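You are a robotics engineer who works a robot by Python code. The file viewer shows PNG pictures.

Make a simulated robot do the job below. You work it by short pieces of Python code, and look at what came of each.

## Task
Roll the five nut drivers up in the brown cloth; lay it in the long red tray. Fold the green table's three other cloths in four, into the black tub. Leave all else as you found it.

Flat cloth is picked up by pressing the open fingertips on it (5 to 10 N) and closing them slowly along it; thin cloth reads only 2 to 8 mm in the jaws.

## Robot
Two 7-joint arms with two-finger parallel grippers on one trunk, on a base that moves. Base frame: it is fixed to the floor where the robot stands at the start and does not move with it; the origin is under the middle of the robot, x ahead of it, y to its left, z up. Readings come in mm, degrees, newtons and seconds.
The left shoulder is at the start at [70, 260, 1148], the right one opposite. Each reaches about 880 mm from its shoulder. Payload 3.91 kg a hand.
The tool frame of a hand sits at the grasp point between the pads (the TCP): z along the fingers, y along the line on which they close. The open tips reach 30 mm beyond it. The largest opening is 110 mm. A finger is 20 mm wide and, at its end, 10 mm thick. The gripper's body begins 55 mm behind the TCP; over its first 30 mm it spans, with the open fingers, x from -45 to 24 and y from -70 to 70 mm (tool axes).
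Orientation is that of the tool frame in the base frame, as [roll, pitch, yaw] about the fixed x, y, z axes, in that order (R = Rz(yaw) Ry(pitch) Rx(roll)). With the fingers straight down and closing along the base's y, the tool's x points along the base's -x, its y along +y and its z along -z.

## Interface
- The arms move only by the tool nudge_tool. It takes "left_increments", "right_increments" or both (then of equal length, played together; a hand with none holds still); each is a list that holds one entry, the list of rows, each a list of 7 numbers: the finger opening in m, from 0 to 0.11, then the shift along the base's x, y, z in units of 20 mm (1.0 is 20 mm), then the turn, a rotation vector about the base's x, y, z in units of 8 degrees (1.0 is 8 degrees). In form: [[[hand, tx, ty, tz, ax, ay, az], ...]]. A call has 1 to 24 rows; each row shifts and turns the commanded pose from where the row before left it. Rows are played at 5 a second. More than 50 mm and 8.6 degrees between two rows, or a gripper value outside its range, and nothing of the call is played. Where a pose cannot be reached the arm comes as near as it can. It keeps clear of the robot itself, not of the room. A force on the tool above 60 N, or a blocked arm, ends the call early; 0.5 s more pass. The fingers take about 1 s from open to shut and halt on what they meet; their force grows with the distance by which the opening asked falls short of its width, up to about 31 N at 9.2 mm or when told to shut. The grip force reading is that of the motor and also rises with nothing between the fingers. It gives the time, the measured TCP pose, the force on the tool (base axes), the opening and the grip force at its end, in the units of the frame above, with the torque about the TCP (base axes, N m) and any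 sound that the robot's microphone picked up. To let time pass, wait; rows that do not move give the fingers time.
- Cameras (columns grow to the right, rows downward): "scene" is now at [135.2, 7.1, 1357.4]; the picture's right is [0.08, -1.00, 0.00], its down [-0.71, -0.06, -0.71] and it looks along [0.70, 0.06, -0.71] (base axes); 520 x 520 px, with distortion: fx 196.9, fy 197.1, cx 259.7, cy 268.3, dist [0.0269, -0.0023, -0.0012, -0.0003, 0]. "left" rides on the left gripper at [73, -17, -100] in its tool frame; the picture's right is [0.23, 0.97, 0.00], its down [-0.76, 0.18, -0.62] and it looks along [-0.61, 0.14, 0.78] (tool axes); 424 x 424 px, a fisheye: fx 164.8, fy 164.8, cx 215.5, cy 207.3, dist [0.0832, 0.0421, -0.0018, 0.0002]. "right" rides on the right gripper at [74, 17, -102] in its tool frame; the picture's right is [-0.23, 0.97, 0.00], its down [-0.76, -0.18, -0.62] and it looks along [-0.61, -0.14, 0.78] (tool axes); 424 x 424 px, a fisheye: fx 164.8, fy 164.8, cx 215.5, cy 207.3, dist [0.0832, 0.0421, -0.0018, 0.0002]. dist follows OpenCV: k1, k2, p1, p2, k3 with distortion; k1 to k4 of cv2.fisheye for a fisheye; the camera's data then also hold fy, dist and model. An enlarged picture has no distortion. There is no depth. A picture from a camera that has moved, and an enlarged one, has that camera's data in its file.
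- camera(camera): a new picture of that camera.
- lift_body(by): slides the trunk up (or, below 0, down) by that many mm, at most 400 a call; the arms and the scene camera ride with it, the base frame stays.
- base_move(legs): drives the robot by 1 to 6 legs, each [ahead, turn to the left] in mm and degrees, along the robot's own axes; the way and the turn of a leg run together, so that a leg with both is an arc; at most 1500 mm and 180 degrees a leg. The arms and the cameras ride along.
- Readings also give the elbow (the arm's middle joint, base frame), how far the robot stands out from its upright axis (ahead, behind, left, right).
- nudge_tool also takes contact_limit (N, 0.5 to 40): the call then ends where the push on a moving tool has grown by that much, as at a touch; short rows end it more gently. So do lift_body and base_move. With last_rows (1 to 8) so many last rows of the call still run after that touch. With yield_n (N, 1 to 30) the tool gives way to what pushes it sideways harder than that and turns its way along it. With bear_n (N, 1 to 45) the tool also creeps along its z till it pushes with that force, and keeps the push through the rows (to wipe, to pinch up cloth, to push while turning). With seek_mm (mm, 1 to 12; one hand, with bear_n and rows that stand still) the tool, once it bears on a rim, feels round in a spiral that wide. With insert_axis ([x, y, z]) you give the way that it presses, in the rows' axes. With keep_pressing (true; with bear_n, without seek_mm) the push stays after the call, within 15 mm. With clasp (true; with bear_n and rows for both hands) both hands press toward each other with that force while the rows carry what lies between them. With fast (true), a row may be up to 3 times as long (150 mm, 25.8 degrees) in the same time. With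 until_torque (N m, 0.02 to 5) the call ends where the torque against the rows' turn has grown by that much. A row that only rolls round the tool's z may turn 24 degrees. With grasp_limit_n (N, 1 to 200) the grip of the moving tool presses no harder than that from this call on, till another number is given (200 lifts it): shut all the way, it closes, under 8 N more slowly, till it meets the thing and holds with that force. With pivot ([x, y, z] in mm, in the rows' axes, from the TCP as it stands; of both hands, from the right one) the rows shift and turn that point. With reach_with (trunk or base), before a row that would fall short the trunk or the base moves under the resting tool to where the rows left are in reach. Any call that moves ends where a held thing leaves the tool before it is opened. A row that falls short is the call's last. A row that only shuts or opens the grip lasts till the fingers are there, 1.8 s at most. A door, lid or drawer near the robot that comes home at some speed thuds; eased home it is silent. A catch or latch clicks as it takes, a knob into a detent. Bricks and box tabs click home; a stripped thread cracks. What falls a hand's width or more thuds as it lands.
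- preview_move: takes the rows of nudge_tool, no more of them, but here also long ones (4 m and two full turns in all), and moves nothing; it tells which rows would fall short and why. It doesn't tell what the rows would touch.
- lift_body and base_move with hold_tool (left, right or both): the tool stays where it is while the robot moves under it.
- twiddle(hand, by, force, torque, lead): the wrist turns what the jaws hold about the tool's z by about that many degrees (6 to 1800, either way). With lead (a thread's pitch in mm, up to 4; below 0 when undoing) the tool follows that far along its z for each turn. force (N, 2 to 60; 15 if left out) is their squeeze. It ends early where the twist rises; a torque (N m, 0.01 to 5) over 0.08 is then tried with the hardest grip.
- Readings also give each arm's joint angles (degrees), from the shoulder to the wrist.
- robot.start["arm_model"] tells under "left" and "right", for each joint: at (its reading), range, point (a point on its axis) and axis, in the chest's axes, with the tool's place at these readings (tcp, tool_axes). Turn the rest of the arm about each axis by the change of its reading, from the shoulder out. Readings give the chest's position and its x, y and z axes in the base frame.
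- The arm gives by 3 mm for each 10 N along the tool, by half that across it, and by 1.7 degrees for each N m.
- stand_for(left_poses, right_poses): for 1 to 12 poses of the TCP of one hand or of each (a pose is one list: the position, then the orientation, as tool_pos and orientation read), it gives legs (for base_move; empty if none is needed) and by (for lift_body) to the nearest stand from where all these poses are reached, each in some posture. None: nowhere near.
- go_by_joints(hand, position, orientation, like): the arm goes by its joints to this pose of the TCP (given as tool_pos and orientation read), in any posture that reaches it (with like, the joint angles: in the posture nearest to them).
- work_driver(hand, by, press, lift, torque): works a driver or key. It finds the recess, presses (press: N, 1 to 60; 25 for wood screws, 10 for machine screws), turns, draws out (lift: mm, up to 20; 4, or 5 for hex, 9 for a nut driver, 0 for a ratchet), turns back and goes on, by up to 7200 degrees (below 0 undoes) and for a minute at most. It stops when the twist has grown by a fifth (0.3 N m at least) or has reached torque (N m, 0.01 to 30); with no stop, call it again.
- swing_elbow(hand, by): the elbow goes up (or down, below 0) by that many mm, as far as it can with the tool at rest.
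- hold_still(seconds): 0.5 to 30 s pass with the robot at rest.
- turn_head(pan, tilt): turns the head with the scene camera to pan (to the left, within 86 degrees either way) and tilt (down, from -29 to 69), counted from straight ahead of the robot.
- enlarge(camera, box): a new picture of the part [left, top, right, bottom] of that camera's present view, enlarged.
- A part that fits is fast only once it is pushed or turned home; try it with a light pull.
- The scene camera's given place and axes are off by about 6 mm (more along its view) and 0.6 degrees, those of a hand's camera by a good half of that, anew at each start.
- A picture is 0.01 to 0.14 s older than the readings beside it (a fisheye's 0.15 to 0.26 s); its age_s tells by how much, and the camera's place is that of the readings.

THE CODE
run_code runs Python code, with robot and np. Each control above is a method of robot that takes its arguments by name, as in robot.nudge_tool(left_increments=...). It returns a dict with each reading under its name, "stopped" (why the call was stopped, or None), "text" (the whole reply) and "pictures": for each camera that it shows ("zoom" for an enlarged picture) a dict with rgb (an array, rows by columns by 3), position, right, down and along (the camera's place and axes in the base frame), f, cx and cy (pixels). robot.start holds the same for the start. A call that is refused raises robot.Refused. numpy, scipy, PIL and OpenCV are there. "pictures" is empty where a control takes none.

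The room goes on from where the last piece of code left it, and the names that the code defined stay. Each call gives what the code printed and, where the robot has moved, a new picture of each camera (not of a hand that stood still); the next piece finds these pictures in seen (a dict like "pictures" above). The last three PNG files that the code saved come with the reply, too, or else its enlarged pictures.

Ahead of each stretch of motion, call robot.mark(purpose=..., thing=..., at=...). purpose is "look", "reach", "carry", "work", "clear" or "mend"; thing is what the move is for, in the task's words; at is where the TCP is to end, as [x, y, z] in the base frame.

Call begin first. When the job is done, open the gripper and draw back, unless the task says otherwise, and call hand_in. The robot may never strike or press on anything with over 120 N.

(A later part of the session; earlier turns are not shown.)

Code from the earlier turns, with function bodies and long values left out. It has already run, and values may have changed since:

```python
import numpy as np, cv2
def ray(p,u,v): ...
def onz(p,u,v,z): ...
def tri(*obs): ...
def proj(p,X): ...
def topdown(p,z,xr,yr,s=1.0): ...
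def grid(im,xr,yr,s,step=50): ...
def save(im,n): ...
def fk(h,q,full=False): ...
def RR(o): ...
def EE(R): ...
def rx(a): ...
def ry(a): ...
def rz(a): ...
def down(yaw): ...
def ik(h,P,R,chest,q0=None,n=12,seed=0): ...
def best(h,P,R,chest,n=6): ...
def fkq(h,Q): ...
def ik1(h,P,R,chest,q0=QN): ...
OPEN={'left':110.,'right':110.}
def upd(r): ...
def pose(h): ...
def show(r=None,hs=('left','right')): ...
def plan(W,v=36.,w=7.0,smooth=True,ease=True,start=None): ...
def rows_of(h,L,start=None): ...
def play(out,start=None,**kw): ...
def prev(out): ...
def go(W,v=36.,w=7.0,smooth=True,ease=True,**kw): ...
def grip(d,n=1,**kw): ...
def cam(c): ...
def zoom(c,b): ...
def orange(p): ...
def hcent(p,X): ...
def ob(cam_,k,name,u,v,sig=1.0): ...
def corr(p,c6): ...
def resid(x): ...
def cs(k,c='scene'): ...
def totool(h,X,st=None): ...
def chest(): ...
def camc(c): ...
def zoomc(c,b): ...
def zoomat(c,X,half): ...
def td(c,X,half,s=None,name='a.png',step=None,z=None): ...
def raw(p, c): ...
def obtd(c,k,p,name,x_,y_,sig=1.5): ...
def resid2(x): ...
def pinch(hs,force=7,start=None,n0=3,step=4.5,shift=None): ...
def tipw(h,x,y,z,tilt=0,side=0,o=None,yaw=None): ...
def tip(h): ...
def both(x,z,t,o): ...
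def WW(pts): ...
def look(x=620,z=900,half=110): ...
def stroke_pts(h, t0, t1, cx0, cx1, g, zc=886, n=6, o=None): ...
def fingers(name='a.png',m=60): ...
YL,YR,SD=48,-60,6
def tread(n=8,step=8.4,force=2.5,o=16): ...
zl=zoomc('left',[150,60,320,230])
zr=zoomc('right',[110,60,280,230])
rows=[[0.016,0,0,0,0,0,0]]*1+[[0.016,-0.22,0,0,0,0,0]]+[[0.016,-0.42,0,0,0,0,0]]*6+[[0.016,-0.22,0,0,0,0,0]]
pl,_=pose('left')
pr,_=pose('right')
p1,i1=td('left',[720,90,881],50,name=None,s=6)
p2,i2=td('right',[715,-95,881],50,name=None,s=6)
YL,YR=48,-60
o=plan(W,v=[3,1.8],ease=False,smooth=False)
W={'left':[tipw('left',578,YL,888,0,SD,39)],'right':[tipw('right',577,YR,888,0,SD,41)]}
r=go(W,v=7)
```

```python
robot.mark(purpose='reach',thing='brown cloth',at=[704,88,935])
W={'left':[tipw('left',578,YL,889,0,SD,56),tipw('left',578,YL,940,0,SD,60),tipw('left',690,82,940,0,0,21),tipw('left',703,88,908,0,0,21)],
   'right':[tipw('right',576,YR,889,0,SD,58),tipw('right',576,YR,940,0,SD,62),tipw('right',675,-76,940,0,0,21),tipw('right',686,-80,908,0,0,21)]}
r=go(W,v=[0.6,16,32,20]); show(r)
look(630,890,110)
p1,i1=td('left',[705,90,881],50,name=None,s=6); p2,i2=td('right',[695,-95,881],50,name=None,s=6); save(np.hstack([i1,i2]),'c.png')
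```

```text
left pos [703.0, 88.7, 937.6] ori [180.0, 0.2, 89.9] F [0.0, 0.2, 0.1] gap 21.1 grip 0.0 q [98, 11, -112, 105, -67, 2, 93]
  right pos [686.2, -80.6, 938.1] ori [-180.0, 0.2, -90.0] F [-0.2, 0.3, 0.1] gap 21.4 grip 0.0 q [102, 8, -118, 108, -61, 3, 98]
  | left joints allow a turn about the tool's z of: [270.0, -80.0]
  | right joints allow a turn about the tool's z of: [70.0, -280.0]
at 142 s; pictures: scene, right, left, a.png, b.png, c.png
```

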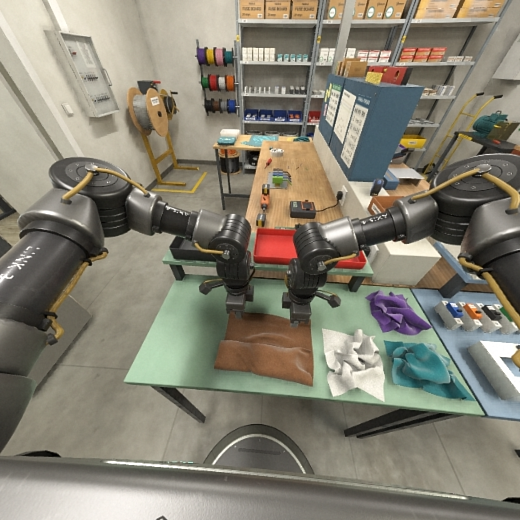

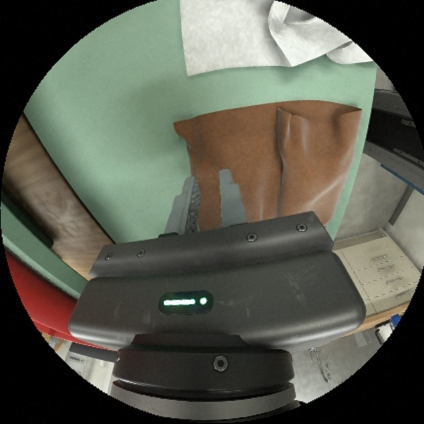

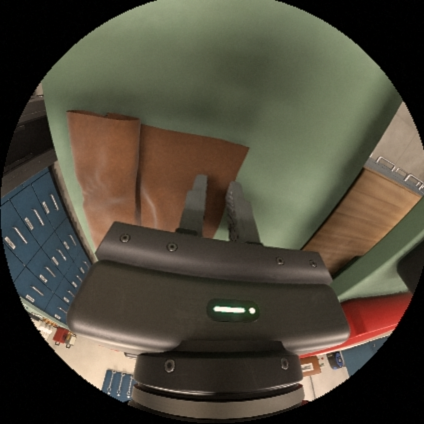

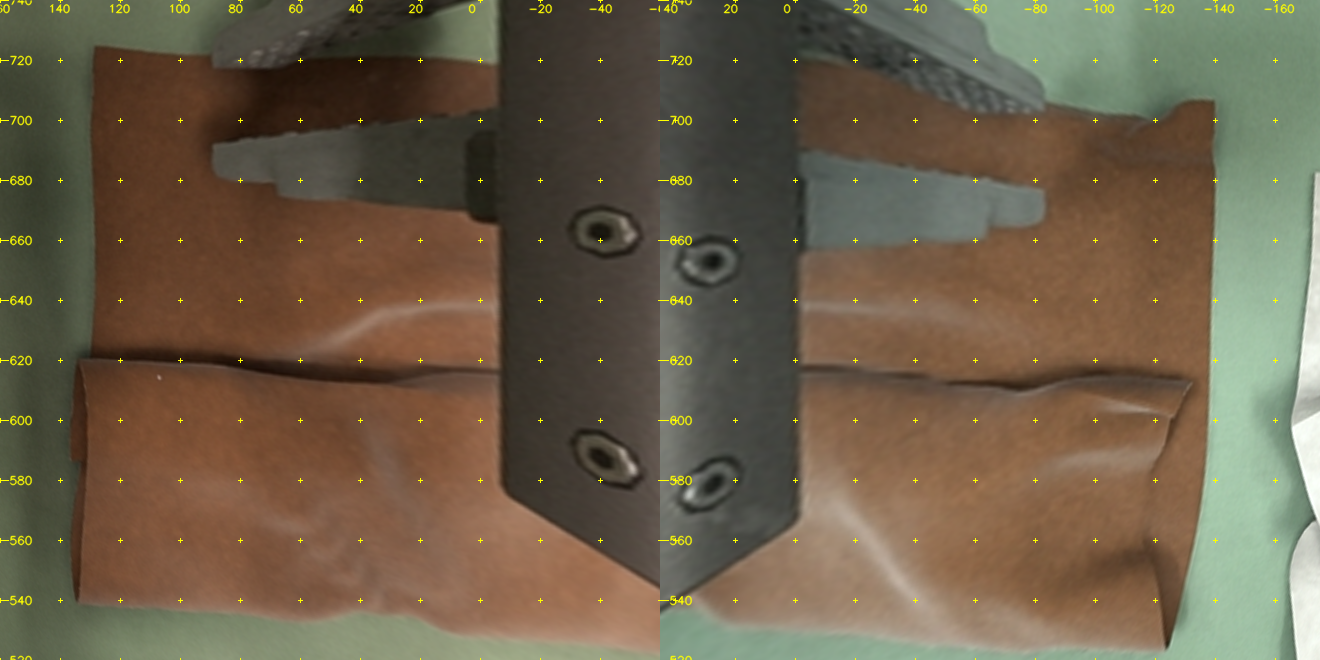

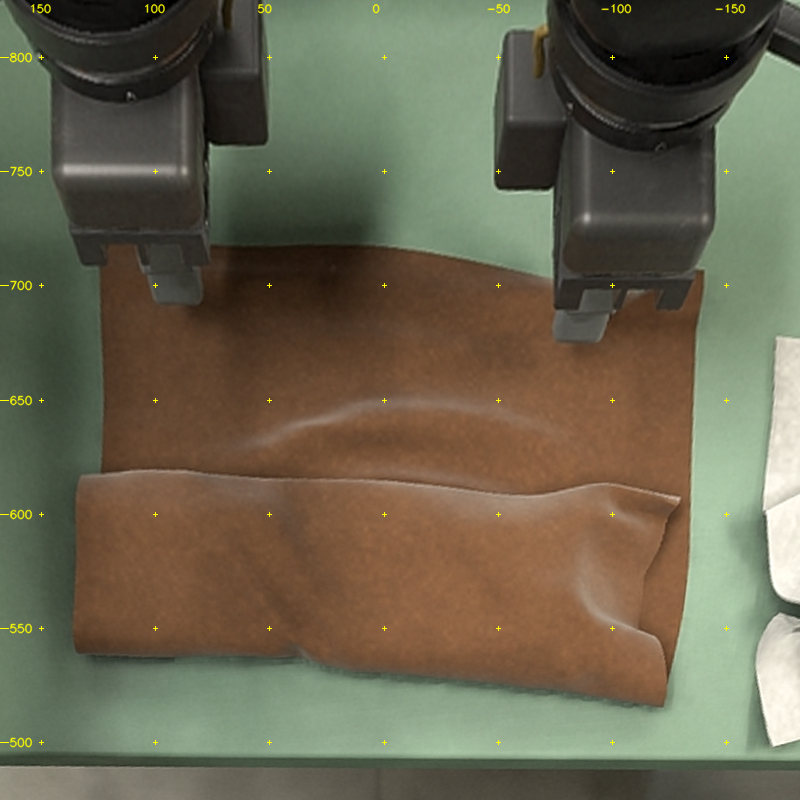

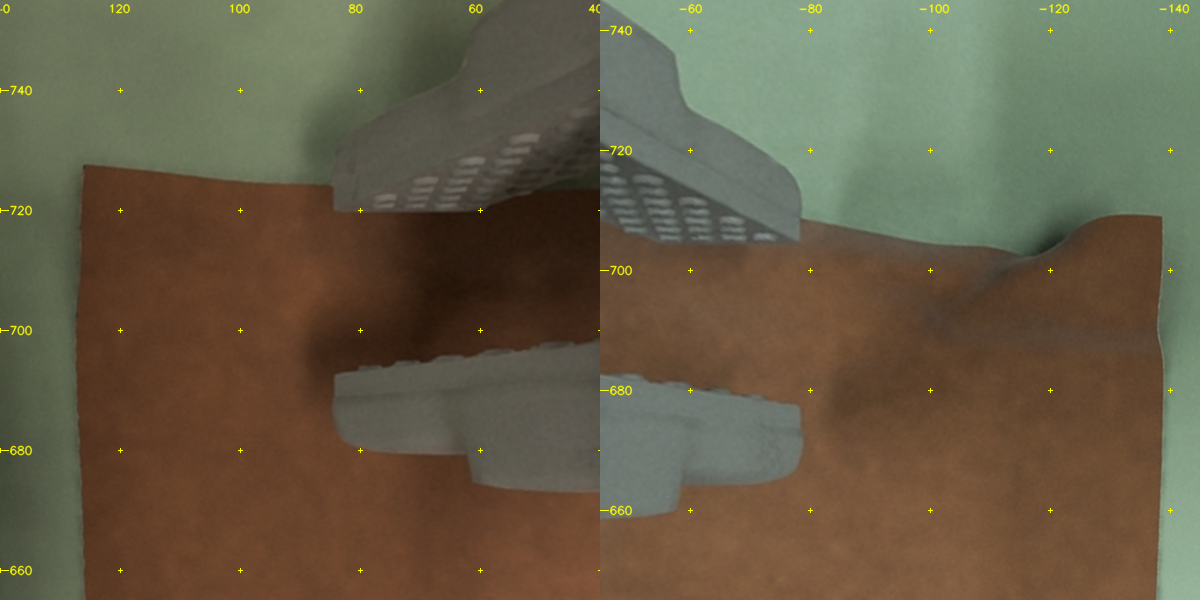

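```python
robot.mark(purpose='reach',thing='brown cloth',at=[710,88,911])
W={'left':[tipw('left',710,88,882.5,0,0,21)],'right':[tipw('right',693.5,-82,882.5,0,0,21,yaw=-96)]}
r=go(W,v=11); 
def pinch(hs,force=7,n0=2,n=4,shift=None,last=2):
    kw={}
    for h in hs:
        o=OPEN[h]; sh=np.array([0.4,0,0]) if not shift or h not in shift else np.array(shift[h],float)
        rows=[[o/1000,0,0,0,0,0,0]]*n0+[[max(o*(1-(i+1)/n),0)/1000]+[float(a) for a in sh/n/20]+[0,0,0] for i in range(n)]+[[0,0,0,0,0,0,0]]*last
        kw[h+'_increments']=[rows]; OPEN[h]=0
    return upd(robot.nudge_tool(**kw,bear_n=force))
r=pinch(['left','right'],shift={'left':[-8,0,0],'right':[-8,0.8,0]}); show(r)
fingers()
```

```text
left pos [701.4, 87.3, 911.5] ori [179.6, 0.1, 90.0] F [0.8, -0.6, 4.9] gap 1.9 grip 30.5 q [95, 10, -113, 104, -66, 0, 92]
  right pos [685.3, -80.8, 911.1] ori [-179.7, -0.1, -96.1] F [1.0, -0.4, 8.1] gap 1.9 grip 31.4 q [98, 7, -118, 106, -61, 0, 102]
  | left joints allow a turn about the tool's z of: [270.0, -80.0]
  | right joints allow a turn about the tool's z of: [70.0, -280.0]
at 145 s; pictures: scene, right, left, a.png
```

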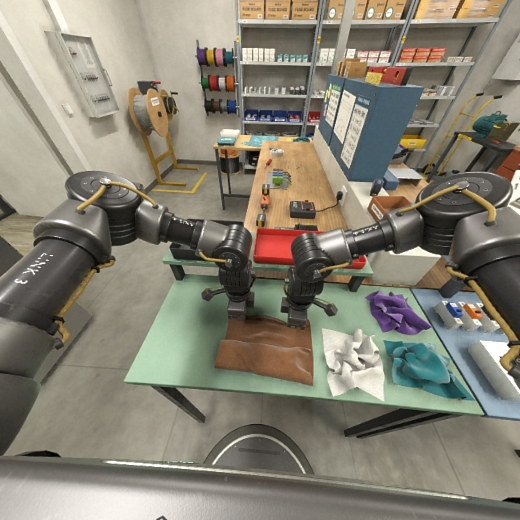

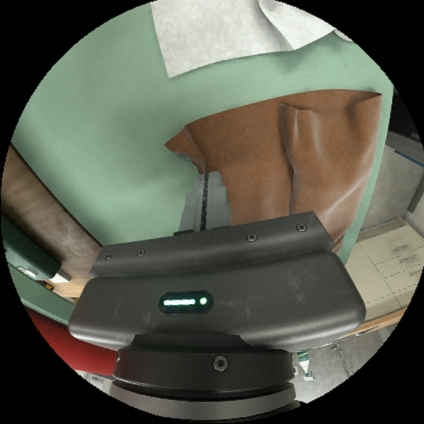

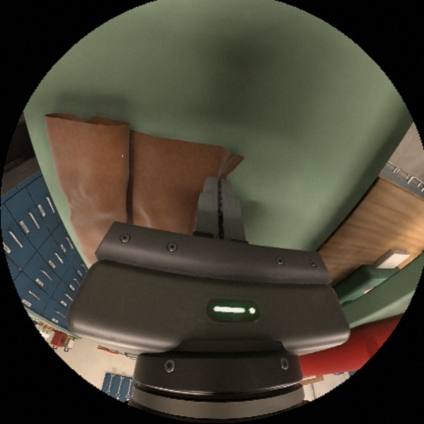

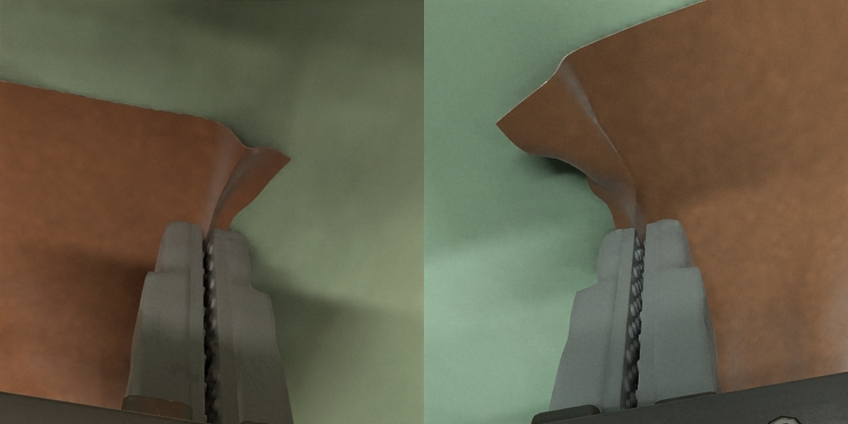

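```python
robot.mark(purpose='work',thing='brown cloth',at=[566,88,938])
def arc(h,y,cx,L0,phis,tl):
    out=[]
    for ph,t in zip(phis,tl):
        a=np.radians(ph); L=L0-11.5*a
        out.append(tipw(h,cx+11.5*np.sin(a)+L*np.cos(a),y,892-11.5*np.cos(a)+L*np.sin(a),t,0,0))
    return out
ph=[25,55,85,115,145,166]; tl=[-4,-4,-3,-1,1,3]
W={'left':[tipw('left',707,88,887,-1,0,0),tipw('left',729,89,889,-3,0,0)]+arc('left',89,631,97,ph,tl)+[tipw('left',563,89,908,4,0,0)],
   'right':[tipw('right',693,-80,887,-1,0,0,yaw=-95),tipw('right',722,-79,889,-3,0,0)]+arc('right',-79,631,91,ph,tl)+[tipw('right',568,-79,908,4,0,0)]}
o=plan(W,v=[8,10]+[15]*7,w=5); print(prev(o)); r=play(o); show(r)
zl=zoomc('left',[170,70,350,250]); zr=zoomc('right',[80,70,260,250]); save(np.hstack([zl['rgb'],zr['rgb']]),'a.png')
p,_=td('scene',[620,-7,900],175,name='b.png')
```

```text
every row is in reach
  left pos [566.0, 88.7, 935.3] ori [-175.6, -0.3, 90.0] F [0.2, 0.1, 0.2] gap 1.7 grip 31.5 q [98, 7, -113, 130, -65, -3, 119]
  right pos [570.0, -79.5, 935.1] ori [175.6, 0.2, -89.9] F [0.2, 0.1, -0.2] gap 1.7 grip 31.1 q [100, 5, -115, 128, -62, -2, 118]
  | left joints allow a turn about the tool's z of: [290.0, -50.0]
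  | right joints allow a turn about the tool's z of: [50.0, -290.0]
at 150 s; pictures: scene, right, left, a.png, b.png
```

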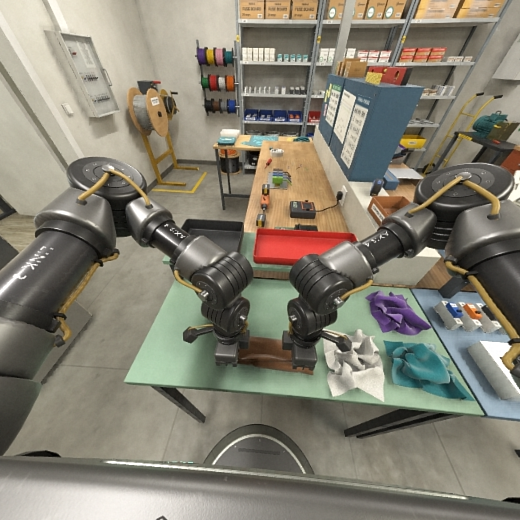

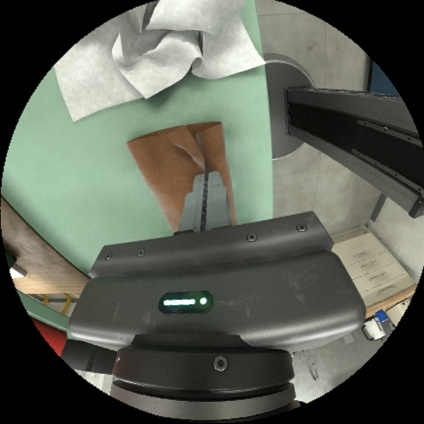

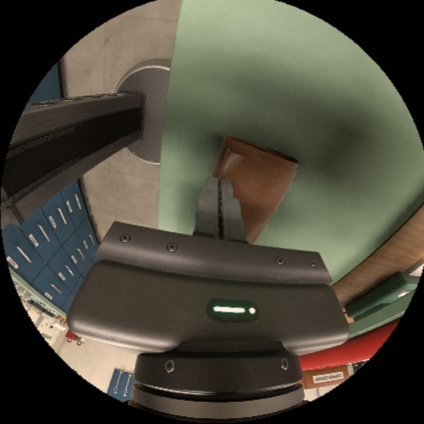

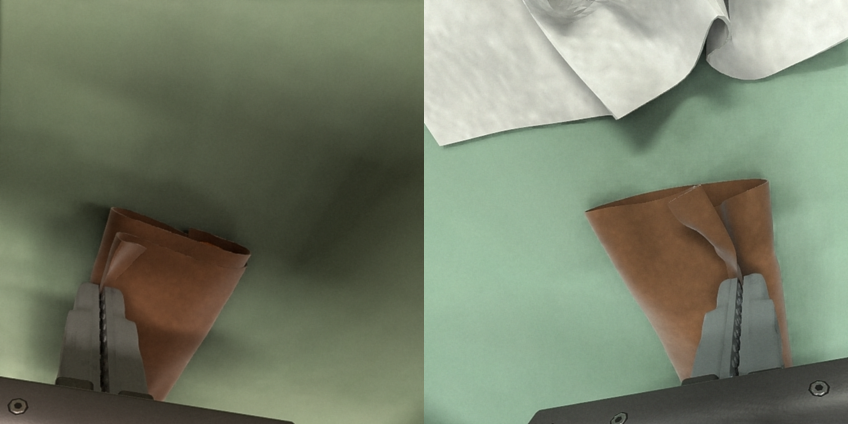

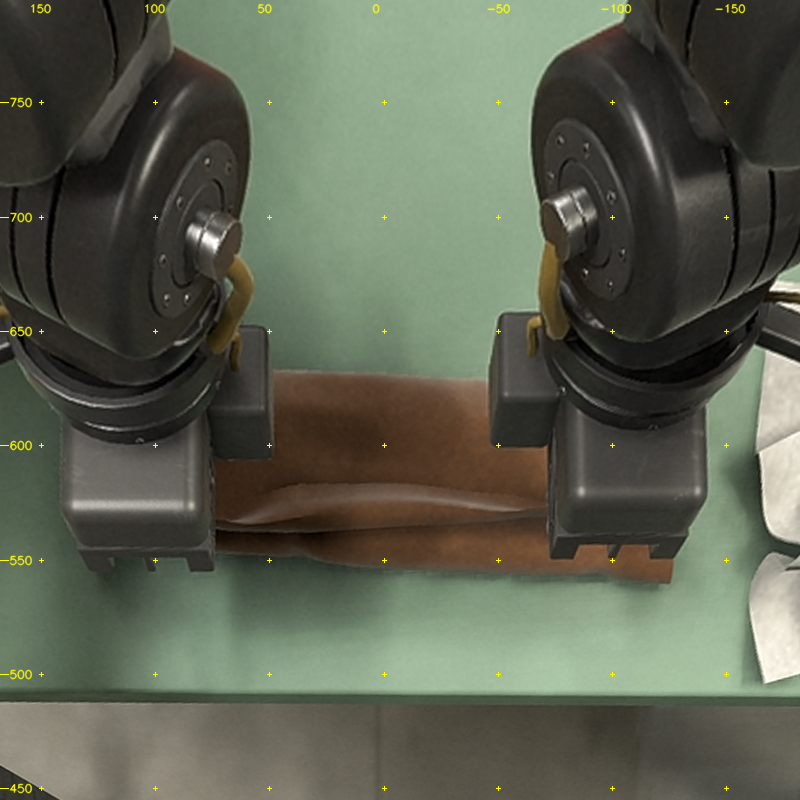

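```python
robot.mark(purpose='clear',thing='brown cloth',at=[545,88,938])
r=grip({'left':15,'right':15})
robot.mark(purpose='reach',thing='brown cloth',at=[603,51,945])
W={'left':[tipw('left',541,89,906,5,0,15),tipw('left',548,82,934,6,2,50),tipw('left',601,YL,928,0,SD,104)],
   'right':[tipw('right',541,-79,906,5,0,15),tipw('right',548,-75,934,6,2,50),tipw('right',594,YR,928,0,SD,104)]}
o=plan(W,v=[11,18,20],w=6); r=play(o); show(r)
look(600,895,110)
zl=zoomc('left',[150,60,320,230]); zr=zoomc('right',[110,60,280,230]); save(cv2.resize(np.hstack([zl['rgb'],zr['rgb']]),None,fx=1.5,fy=1.5,interpolation=cv2.INTER_CUBIC),'c.png')
c1=cs('c'); c2=cs('s1c'); 
for nm,a,b in [('tray rim NL',(233,266),(223,273)),('tray rim NR',(489,277),(477,288)),('tray rim FL',(239,225),(231,211)),('tub NL',(41,249),(33,256)),('tub NR',(198,257),(183,267)),('tub FR',(208,210),(200,197)),('tub FL',(78,205),(71,191))]:
    print(nm,tri((c1,*a),(c2,*b)))
for nm,b in [('tray NL',(223,273)),('NR',(477,288)),('FL',(231,211)),('FR',(449,223))]: print(nm,onz(c2,*b,1034))
```

```text
left pos [601.3, 50.8, 957.6] ori [179.9, 6.0, 89.9] F [-0.1, 0.1, 0.0] gap 103.4 grip 0.1 q [100, 8, -109, 126, -64, -4, 115]
  right pos [594.5, -63.5, 958.3] ori [-179.9, 5.6, -90.0] F [0.0, -0.1, -0.3] gap 103.9 grip 0.1 q [102, 8, -112, 128, -61, -4, 116]
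  | left joints allow a turn about the tool's z of: [290.0, -50.0]
  | right joints allow a turn about the tool's z of: [50.0, -290.0]
tray rim NL (array([ 833. ,   54.1, 1038.2]), [0.4, 0.4])
tray rim NR (array([ 827.7, -292.5, 1040.4]), [0.2, 0.2])
tray rim FL (array([ 992.3,   55.4, 1033.7]), [0.7, 0.7])
tub NL (array([ 834.8,  322.7, 1049.8]), [1.0, 1.0])
tub NR (array([ 823.1,  104.5, 1053.7]), [2.9, 2.9])
tub FR (array([1001.8,  106.7, 1051.6]), [0.1, 0.1])
tub FL (array([ 997.1,  318.5, 1054. ]), [1.7, 1.7])
tray NL [ 837.7   54.2 1034. ]
NR [ 834.7 -296.8 1034. ]
FL [ 991.8   54.7 1034. ]
FR [ 987.3 -298.6 1034. ]
at 153 s; pictures: scene, right, left, a.png, b.png, c.png
```

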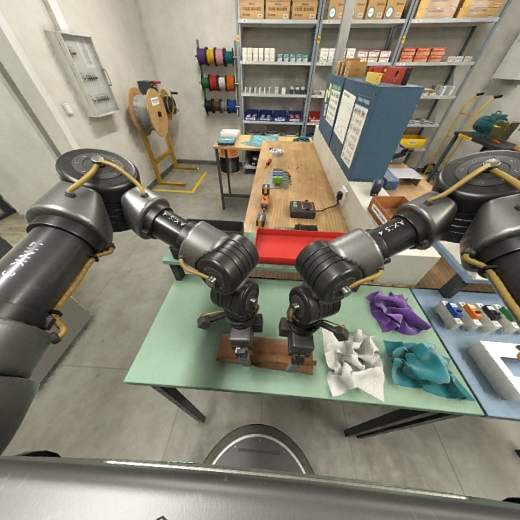

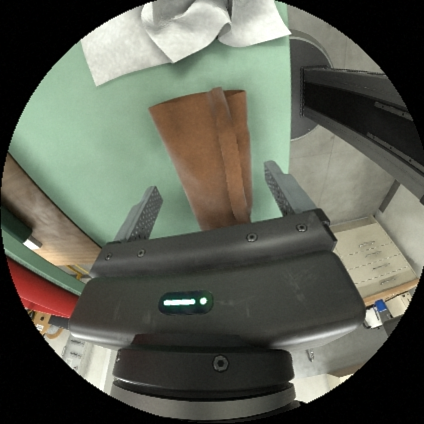

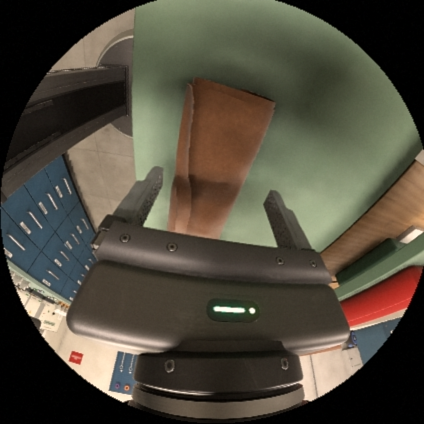

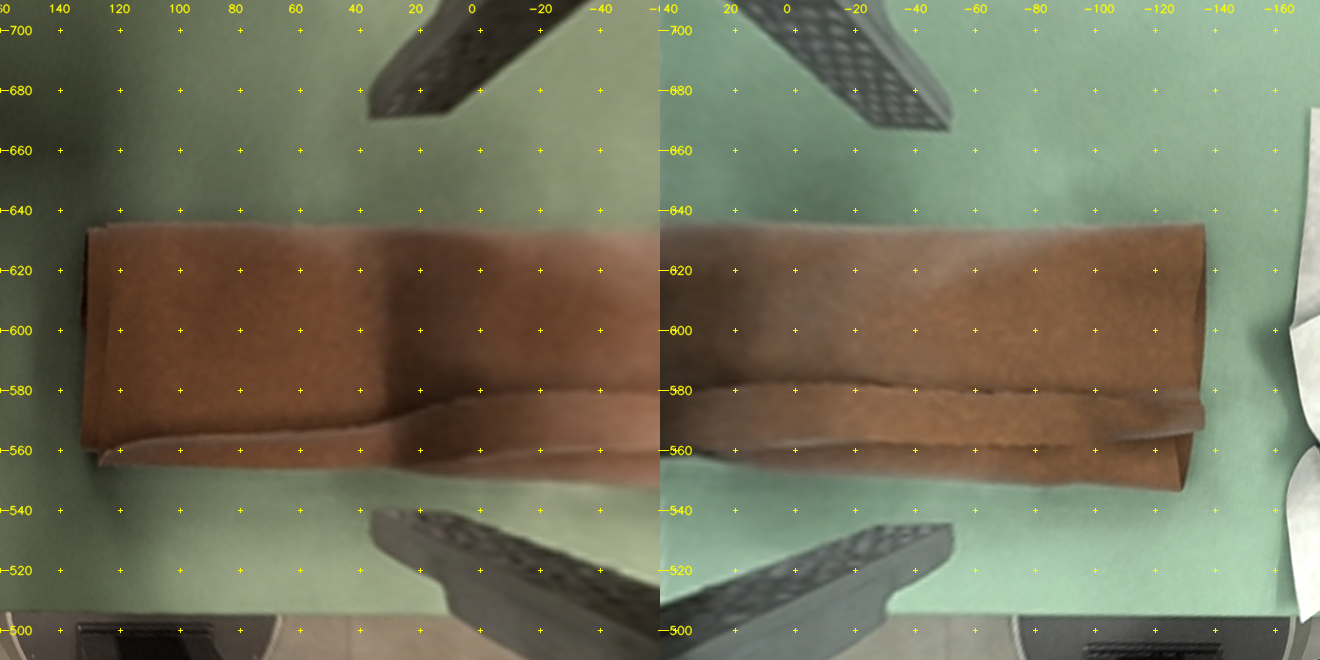

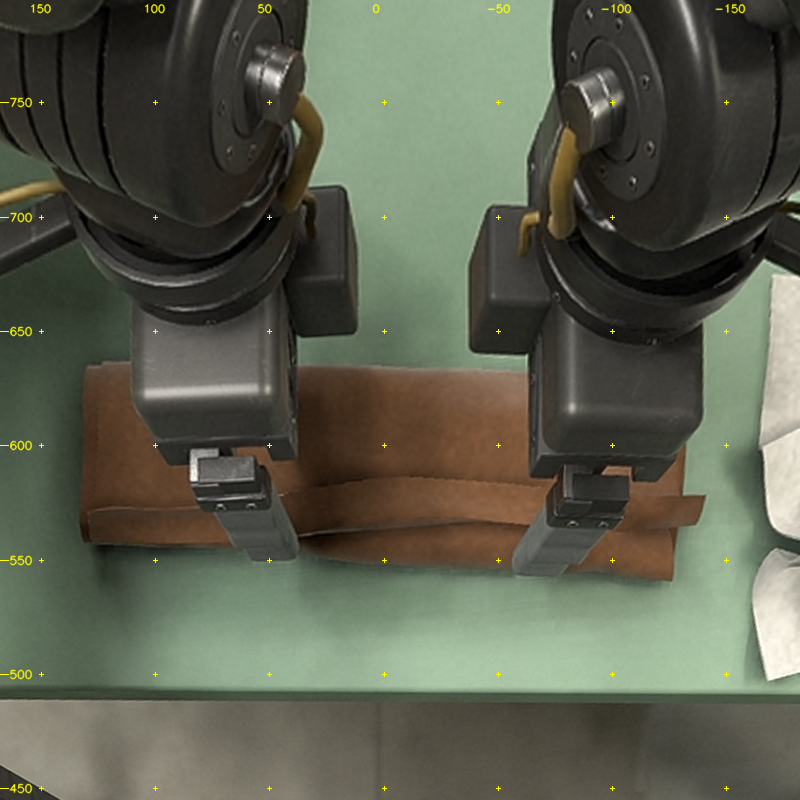

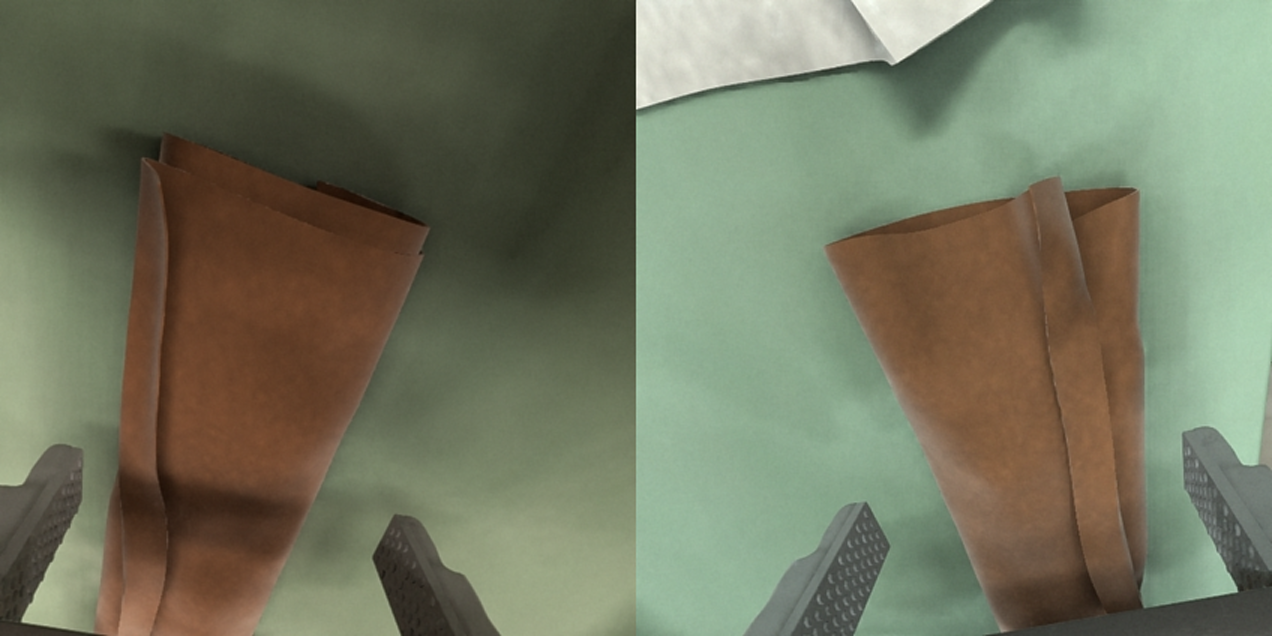

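```python
robot.mark(purpose='work',thing='brown cloth',at=[600,51,917])
g=104; e=g/2
W={'left':[tipw('left',586+e,72,922,0,SD,g),tipw('left',586+e,72,906.5,0,SD,g),tipw('left',560+e,72,905,0,SD,g),tipw('left',554+e,62,899,0,SD,g),tipw('left',553+e,44,897,0,SD,g)],
   'right':[tipw('right',597+e,-114,922,0,SD,g),tipw('right',597+e,-114,899.5,0,SD,g),tipw('right',554+e,-114,899,0,SD,g),tipw('right',548+e,-102,897,0,SD,g),tipw('right',547+e,-56,896,0,SD,g)]}
o=plan(W,v=[22,11,11,9,13],w=6); r=play(o); show(r)
look(600,895,110)
```

```text
left pos [604.5, 47.0, 927.1] ori [179.9, 6.0, 89.9] F [-0.1, -0.2, 0.3] gap 103.4 grip 0.0 q [96, 7, -111, 123, -63, -8, 112]
  right pos [598.4, -58.9, 925.9] ori [-179.9, 6.0, -90.0] F [0.0, -0.2, -0.1] gap 103.9 grip 0.0 q [97, 7, -114, 124, -61, -8, 113]
  | left joints allow a turn about the tool's z of: [280.0, -60.0]
  | right joints allow a turn about the tool's z of: [60.0, -280.0]
at 157 s; pictures: scene, right, left, a.png, b.png
```

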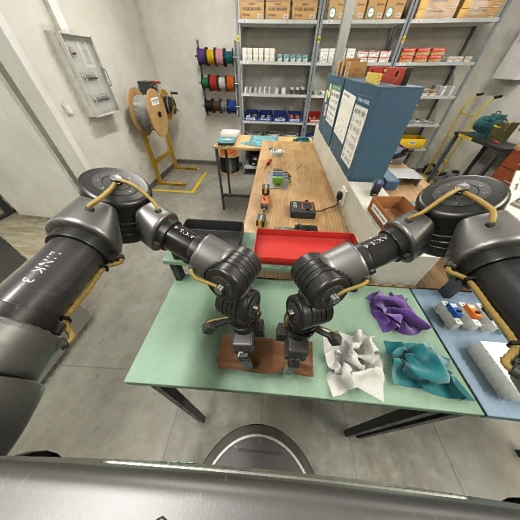

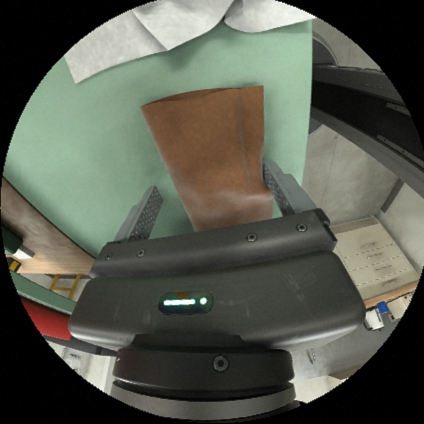

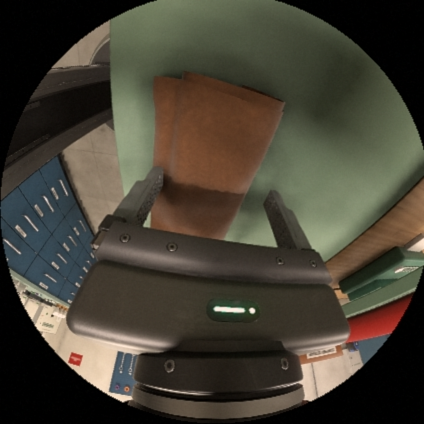

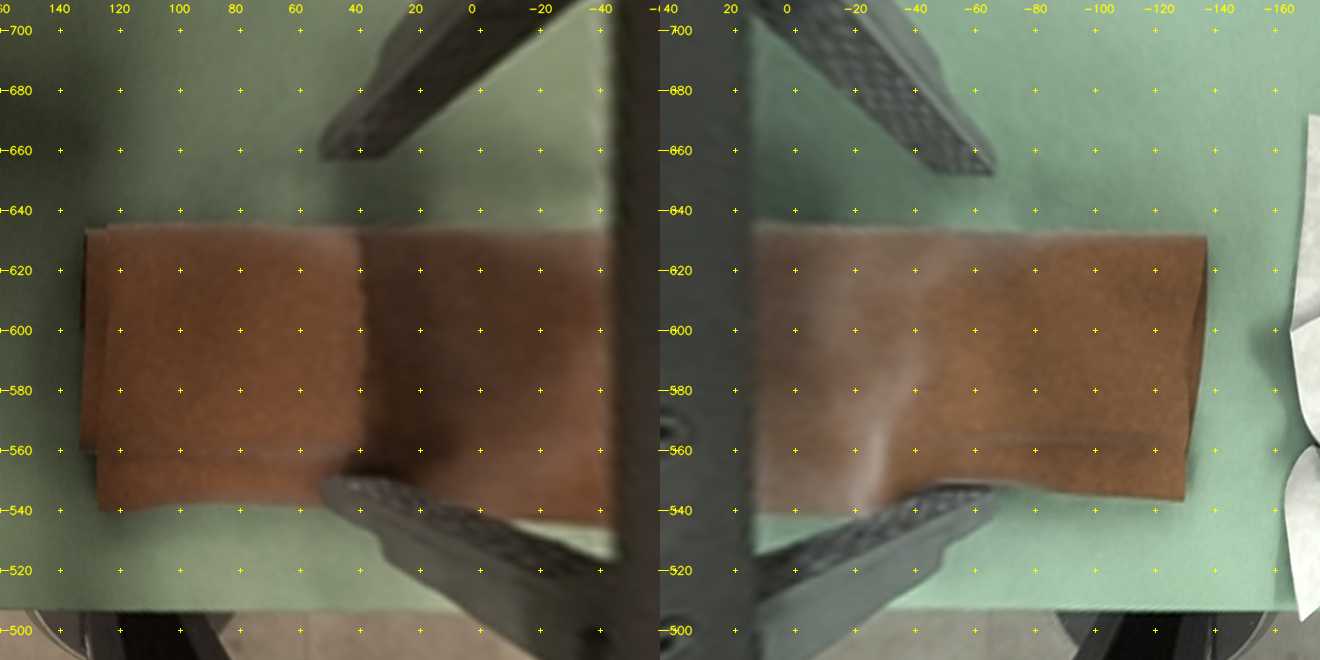

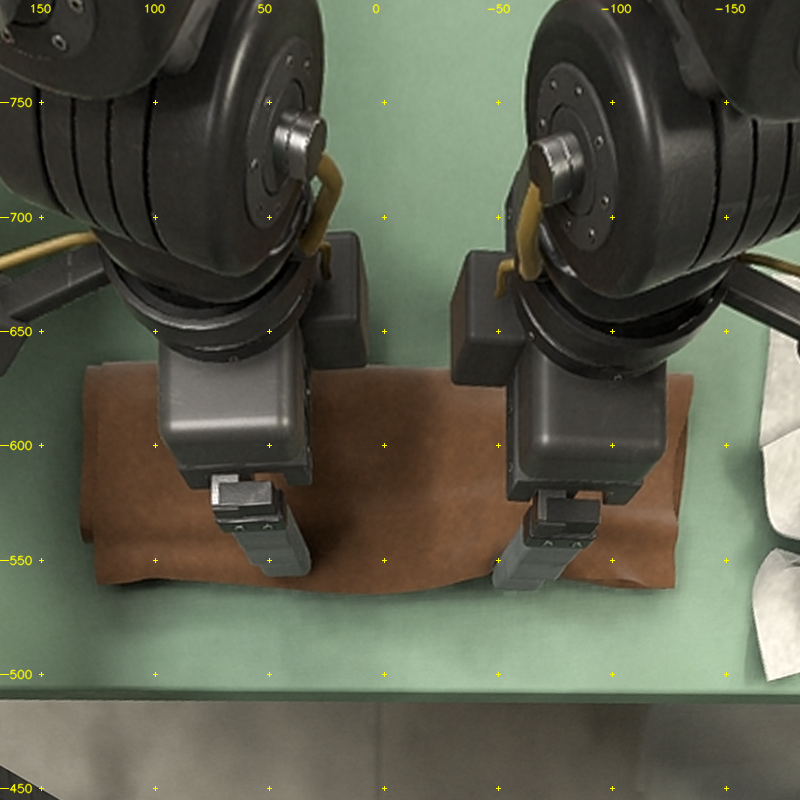

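```python
robot.mark(purpose='reach',thing='brown cloth roll',at=[592,50,916])
YL,YR=45,-57
W={'left':[tipw('left',603,YL,886,0,SD,102),tipw('left',593,YL,886,0,SD,40)],'right':[tipw('right',597,YR,886,0,SD,102),tipw('right',591,YR,886,0,SD,40)]}
o=plan(W,v=[5,1.0],ease=False,smooth=False); print(len(o['left'])); r=play(o); 
r=grip({'left':0,'right':0},grasp_limit_n=20); show(r)
robot.mark(purpose='carry',thing='brown cloth roll',at=[595,48,965])
W={'left':[tipw('left',595,YL,935,0,SD,0)],'right':[tipw('right',593,YR,935,0,SD,0)]}
r=go(W,v=4.5); show(r)
zl=zoomc('left',[140,50,320,230]); zr=zoomc('right',[110,50,290,230]); save(cv2.resize(np.hstack([zl['rgb'],zr['rgb']]),None,fx=1.5,fy=1.5,interpolation=cv2.INTER_CUBIC),'c.png')
p,_=td('scene',[620,-7,920],175,name='b.png')
```

```text
13
  left pos [593.6, 48.7, 916.8] ori [-179.7, 6.0, 90.1] F [-0.2, 0.4, 3.6] gap 34.8 grip 18.0 q [95, 6, -112, 124, -63, -10, 114]
  right pos [591.0, -59.9, 917.3] ori [-179.9, 6.3, -90.1] F [1.7, -0.2, 5.5] gap 34.3 grip 18.0 q [96, 7, -115, 125, -60, -11, 114]
  | left joints allow a turn about the tool's z of: [290.0, -60.0]
  | right joints allow a turn about the tool's z of: [60.0, -280.0]
  left pos [594.8, 47.9, 963.7] ori [-180.0, 5.9, 89.4] F [-2.8, 0.9, -1.8] gap 17.3 grip 16.7 q [100, 7, -108, 127, -64, -4, 116]
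  right pos [593.8, -60.1, 962.8] ori [179.6, 5.7, -90.1] F [2.6, -1.0, -1.5] gap 23.5 grip 17.8 q [102, 8, -111, 128, -61, -3, 116]
  | left joints allow a turn about the tool's z of: [290.0, -50.0]
  | right joints allow a turn about the tool's z of: [50.0, -290.0]
at 185 s; pictures: scene, right, left, c.png, b.png
```

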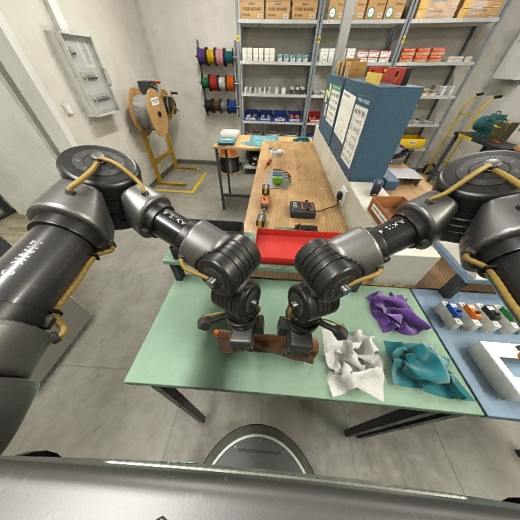

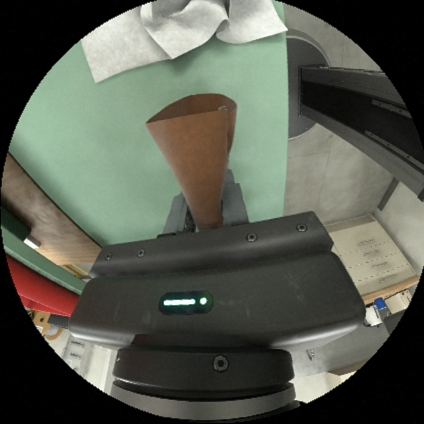

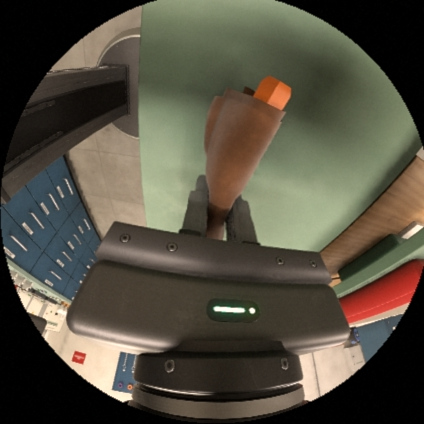

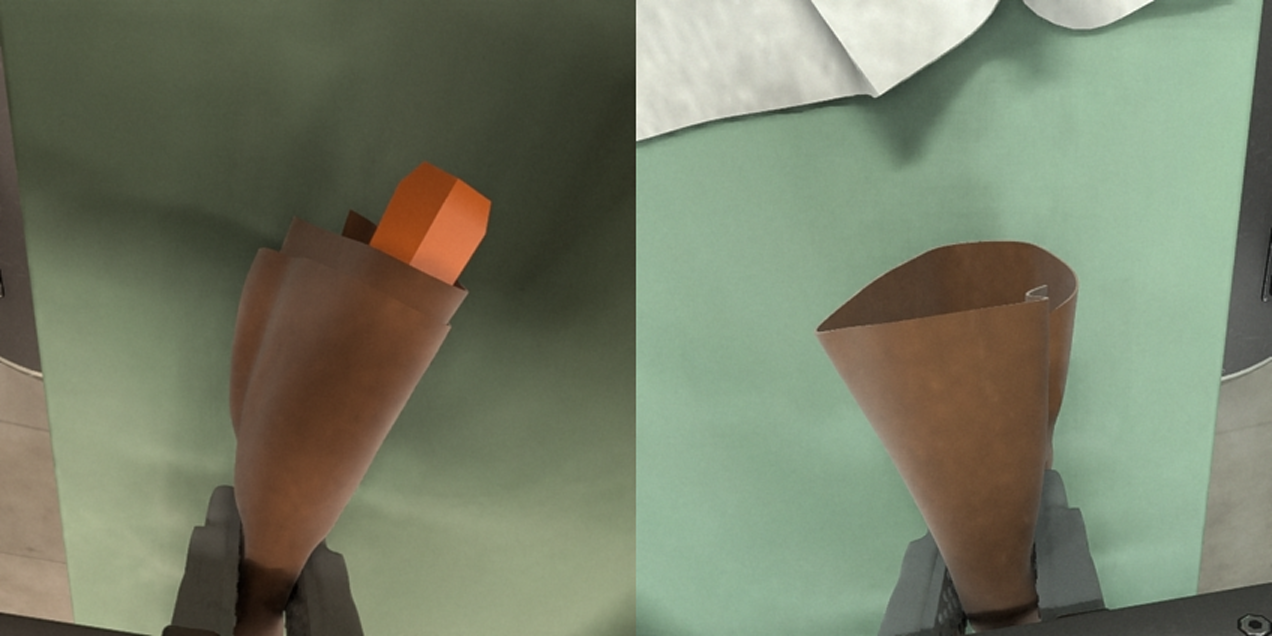

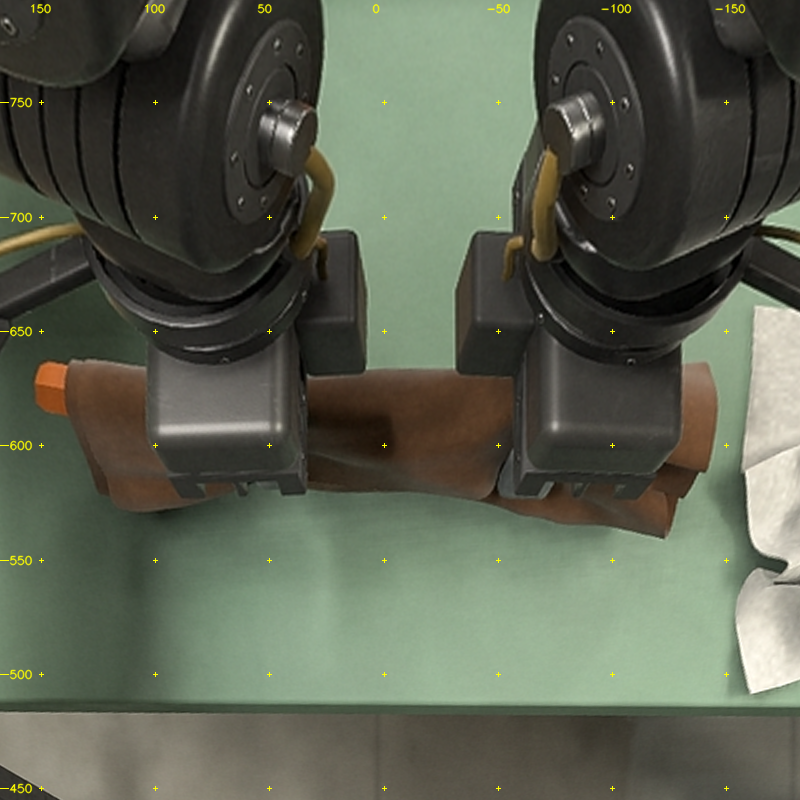

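```python
ps=zoomat('scene',[620,120,920],60); 
print('butt',tri((zl,458/1.5,192/1.5),(p,*proj(p,[625,146,920])[0])))
robot.mark(purpose='carry',thing='brown cloth roll',at=[900,-95,1075])
tl,tr=tip('left'),tip('right'); print(tl,tr)
pts=[(615,-10,990,-4),(690,-55,1075,-12),(800,-115,1108,-19),(900,-141,1100,-23),(912,-143,1052,-23)]
W={'left':[tipw('left',x+1,tl[1]+dy,z,t,SD,0) for x,dy,z,t in pts],'right':[tipw('right',x-0.5,tr[1]+dy,z,t,SD,0) for x,dy,z,t in pts]}
o=plan(W,v=[22,28,28,26,16],w=5); print(len(o['left']),prev(o))
```

```text
butt (array([615.9, 141.9, 937.4]), [0.8, 0.8])
[594.8  44.8 933.9] [593.6 -57.1 932.9]
20 every row is in reach
at 185 s; pictures: scene, 362_zoom.png
```

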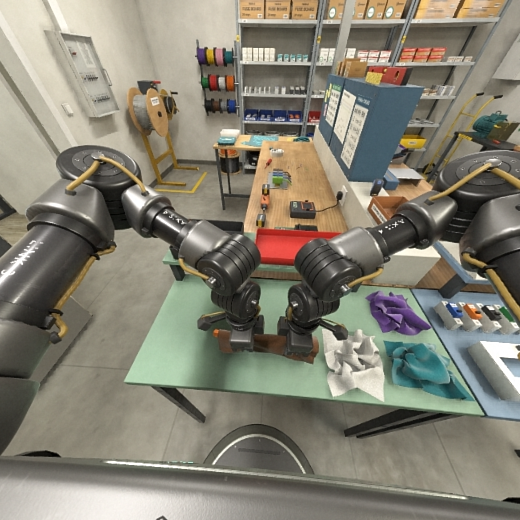

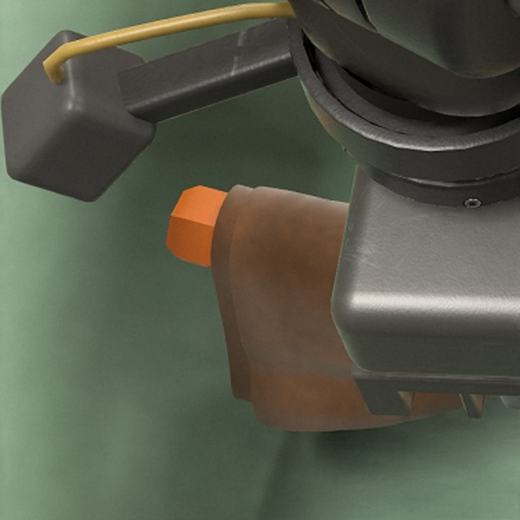

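```python
r=play(o); show(r)
zl=zoomc('left',[110,30,330,250]); zr=zoomc('right',[100,30,320,250]); save(cv2.resize(np.hstack([zl['rgb'],zr['rgb']]),None,fx=1.5,fy=1.5,interpolation=cv2.INTER_CUBIC),'c.png')
p,_=td('scene',[915,-125,1034],210,name='b.png')
```

```text
left pos [901.6, -95.4, 1079.4] ori [156.8, 5.8, 87.4] F [-3.1, 0.6, -2.7] gap 17.3 grip 17.2 q [108, -18, -118, 48, -59, 16, 73]
  right pos [899.2, -203.6, 1080.1] ori [-157.1, 5.7, -87.5] F [3.0, -0.4, -0.1] gap 23.5 grip 17.8 q [112, 25, -116, 86, -57, 4, 61]
  | left joints allow a turn about the tool's z of: [70.0, -130.0]
  | right joints allow a turn about the tool's z of: [120.0, -240.0]
at 190 s; pictures: scene, right, left, c.png, b.png
```

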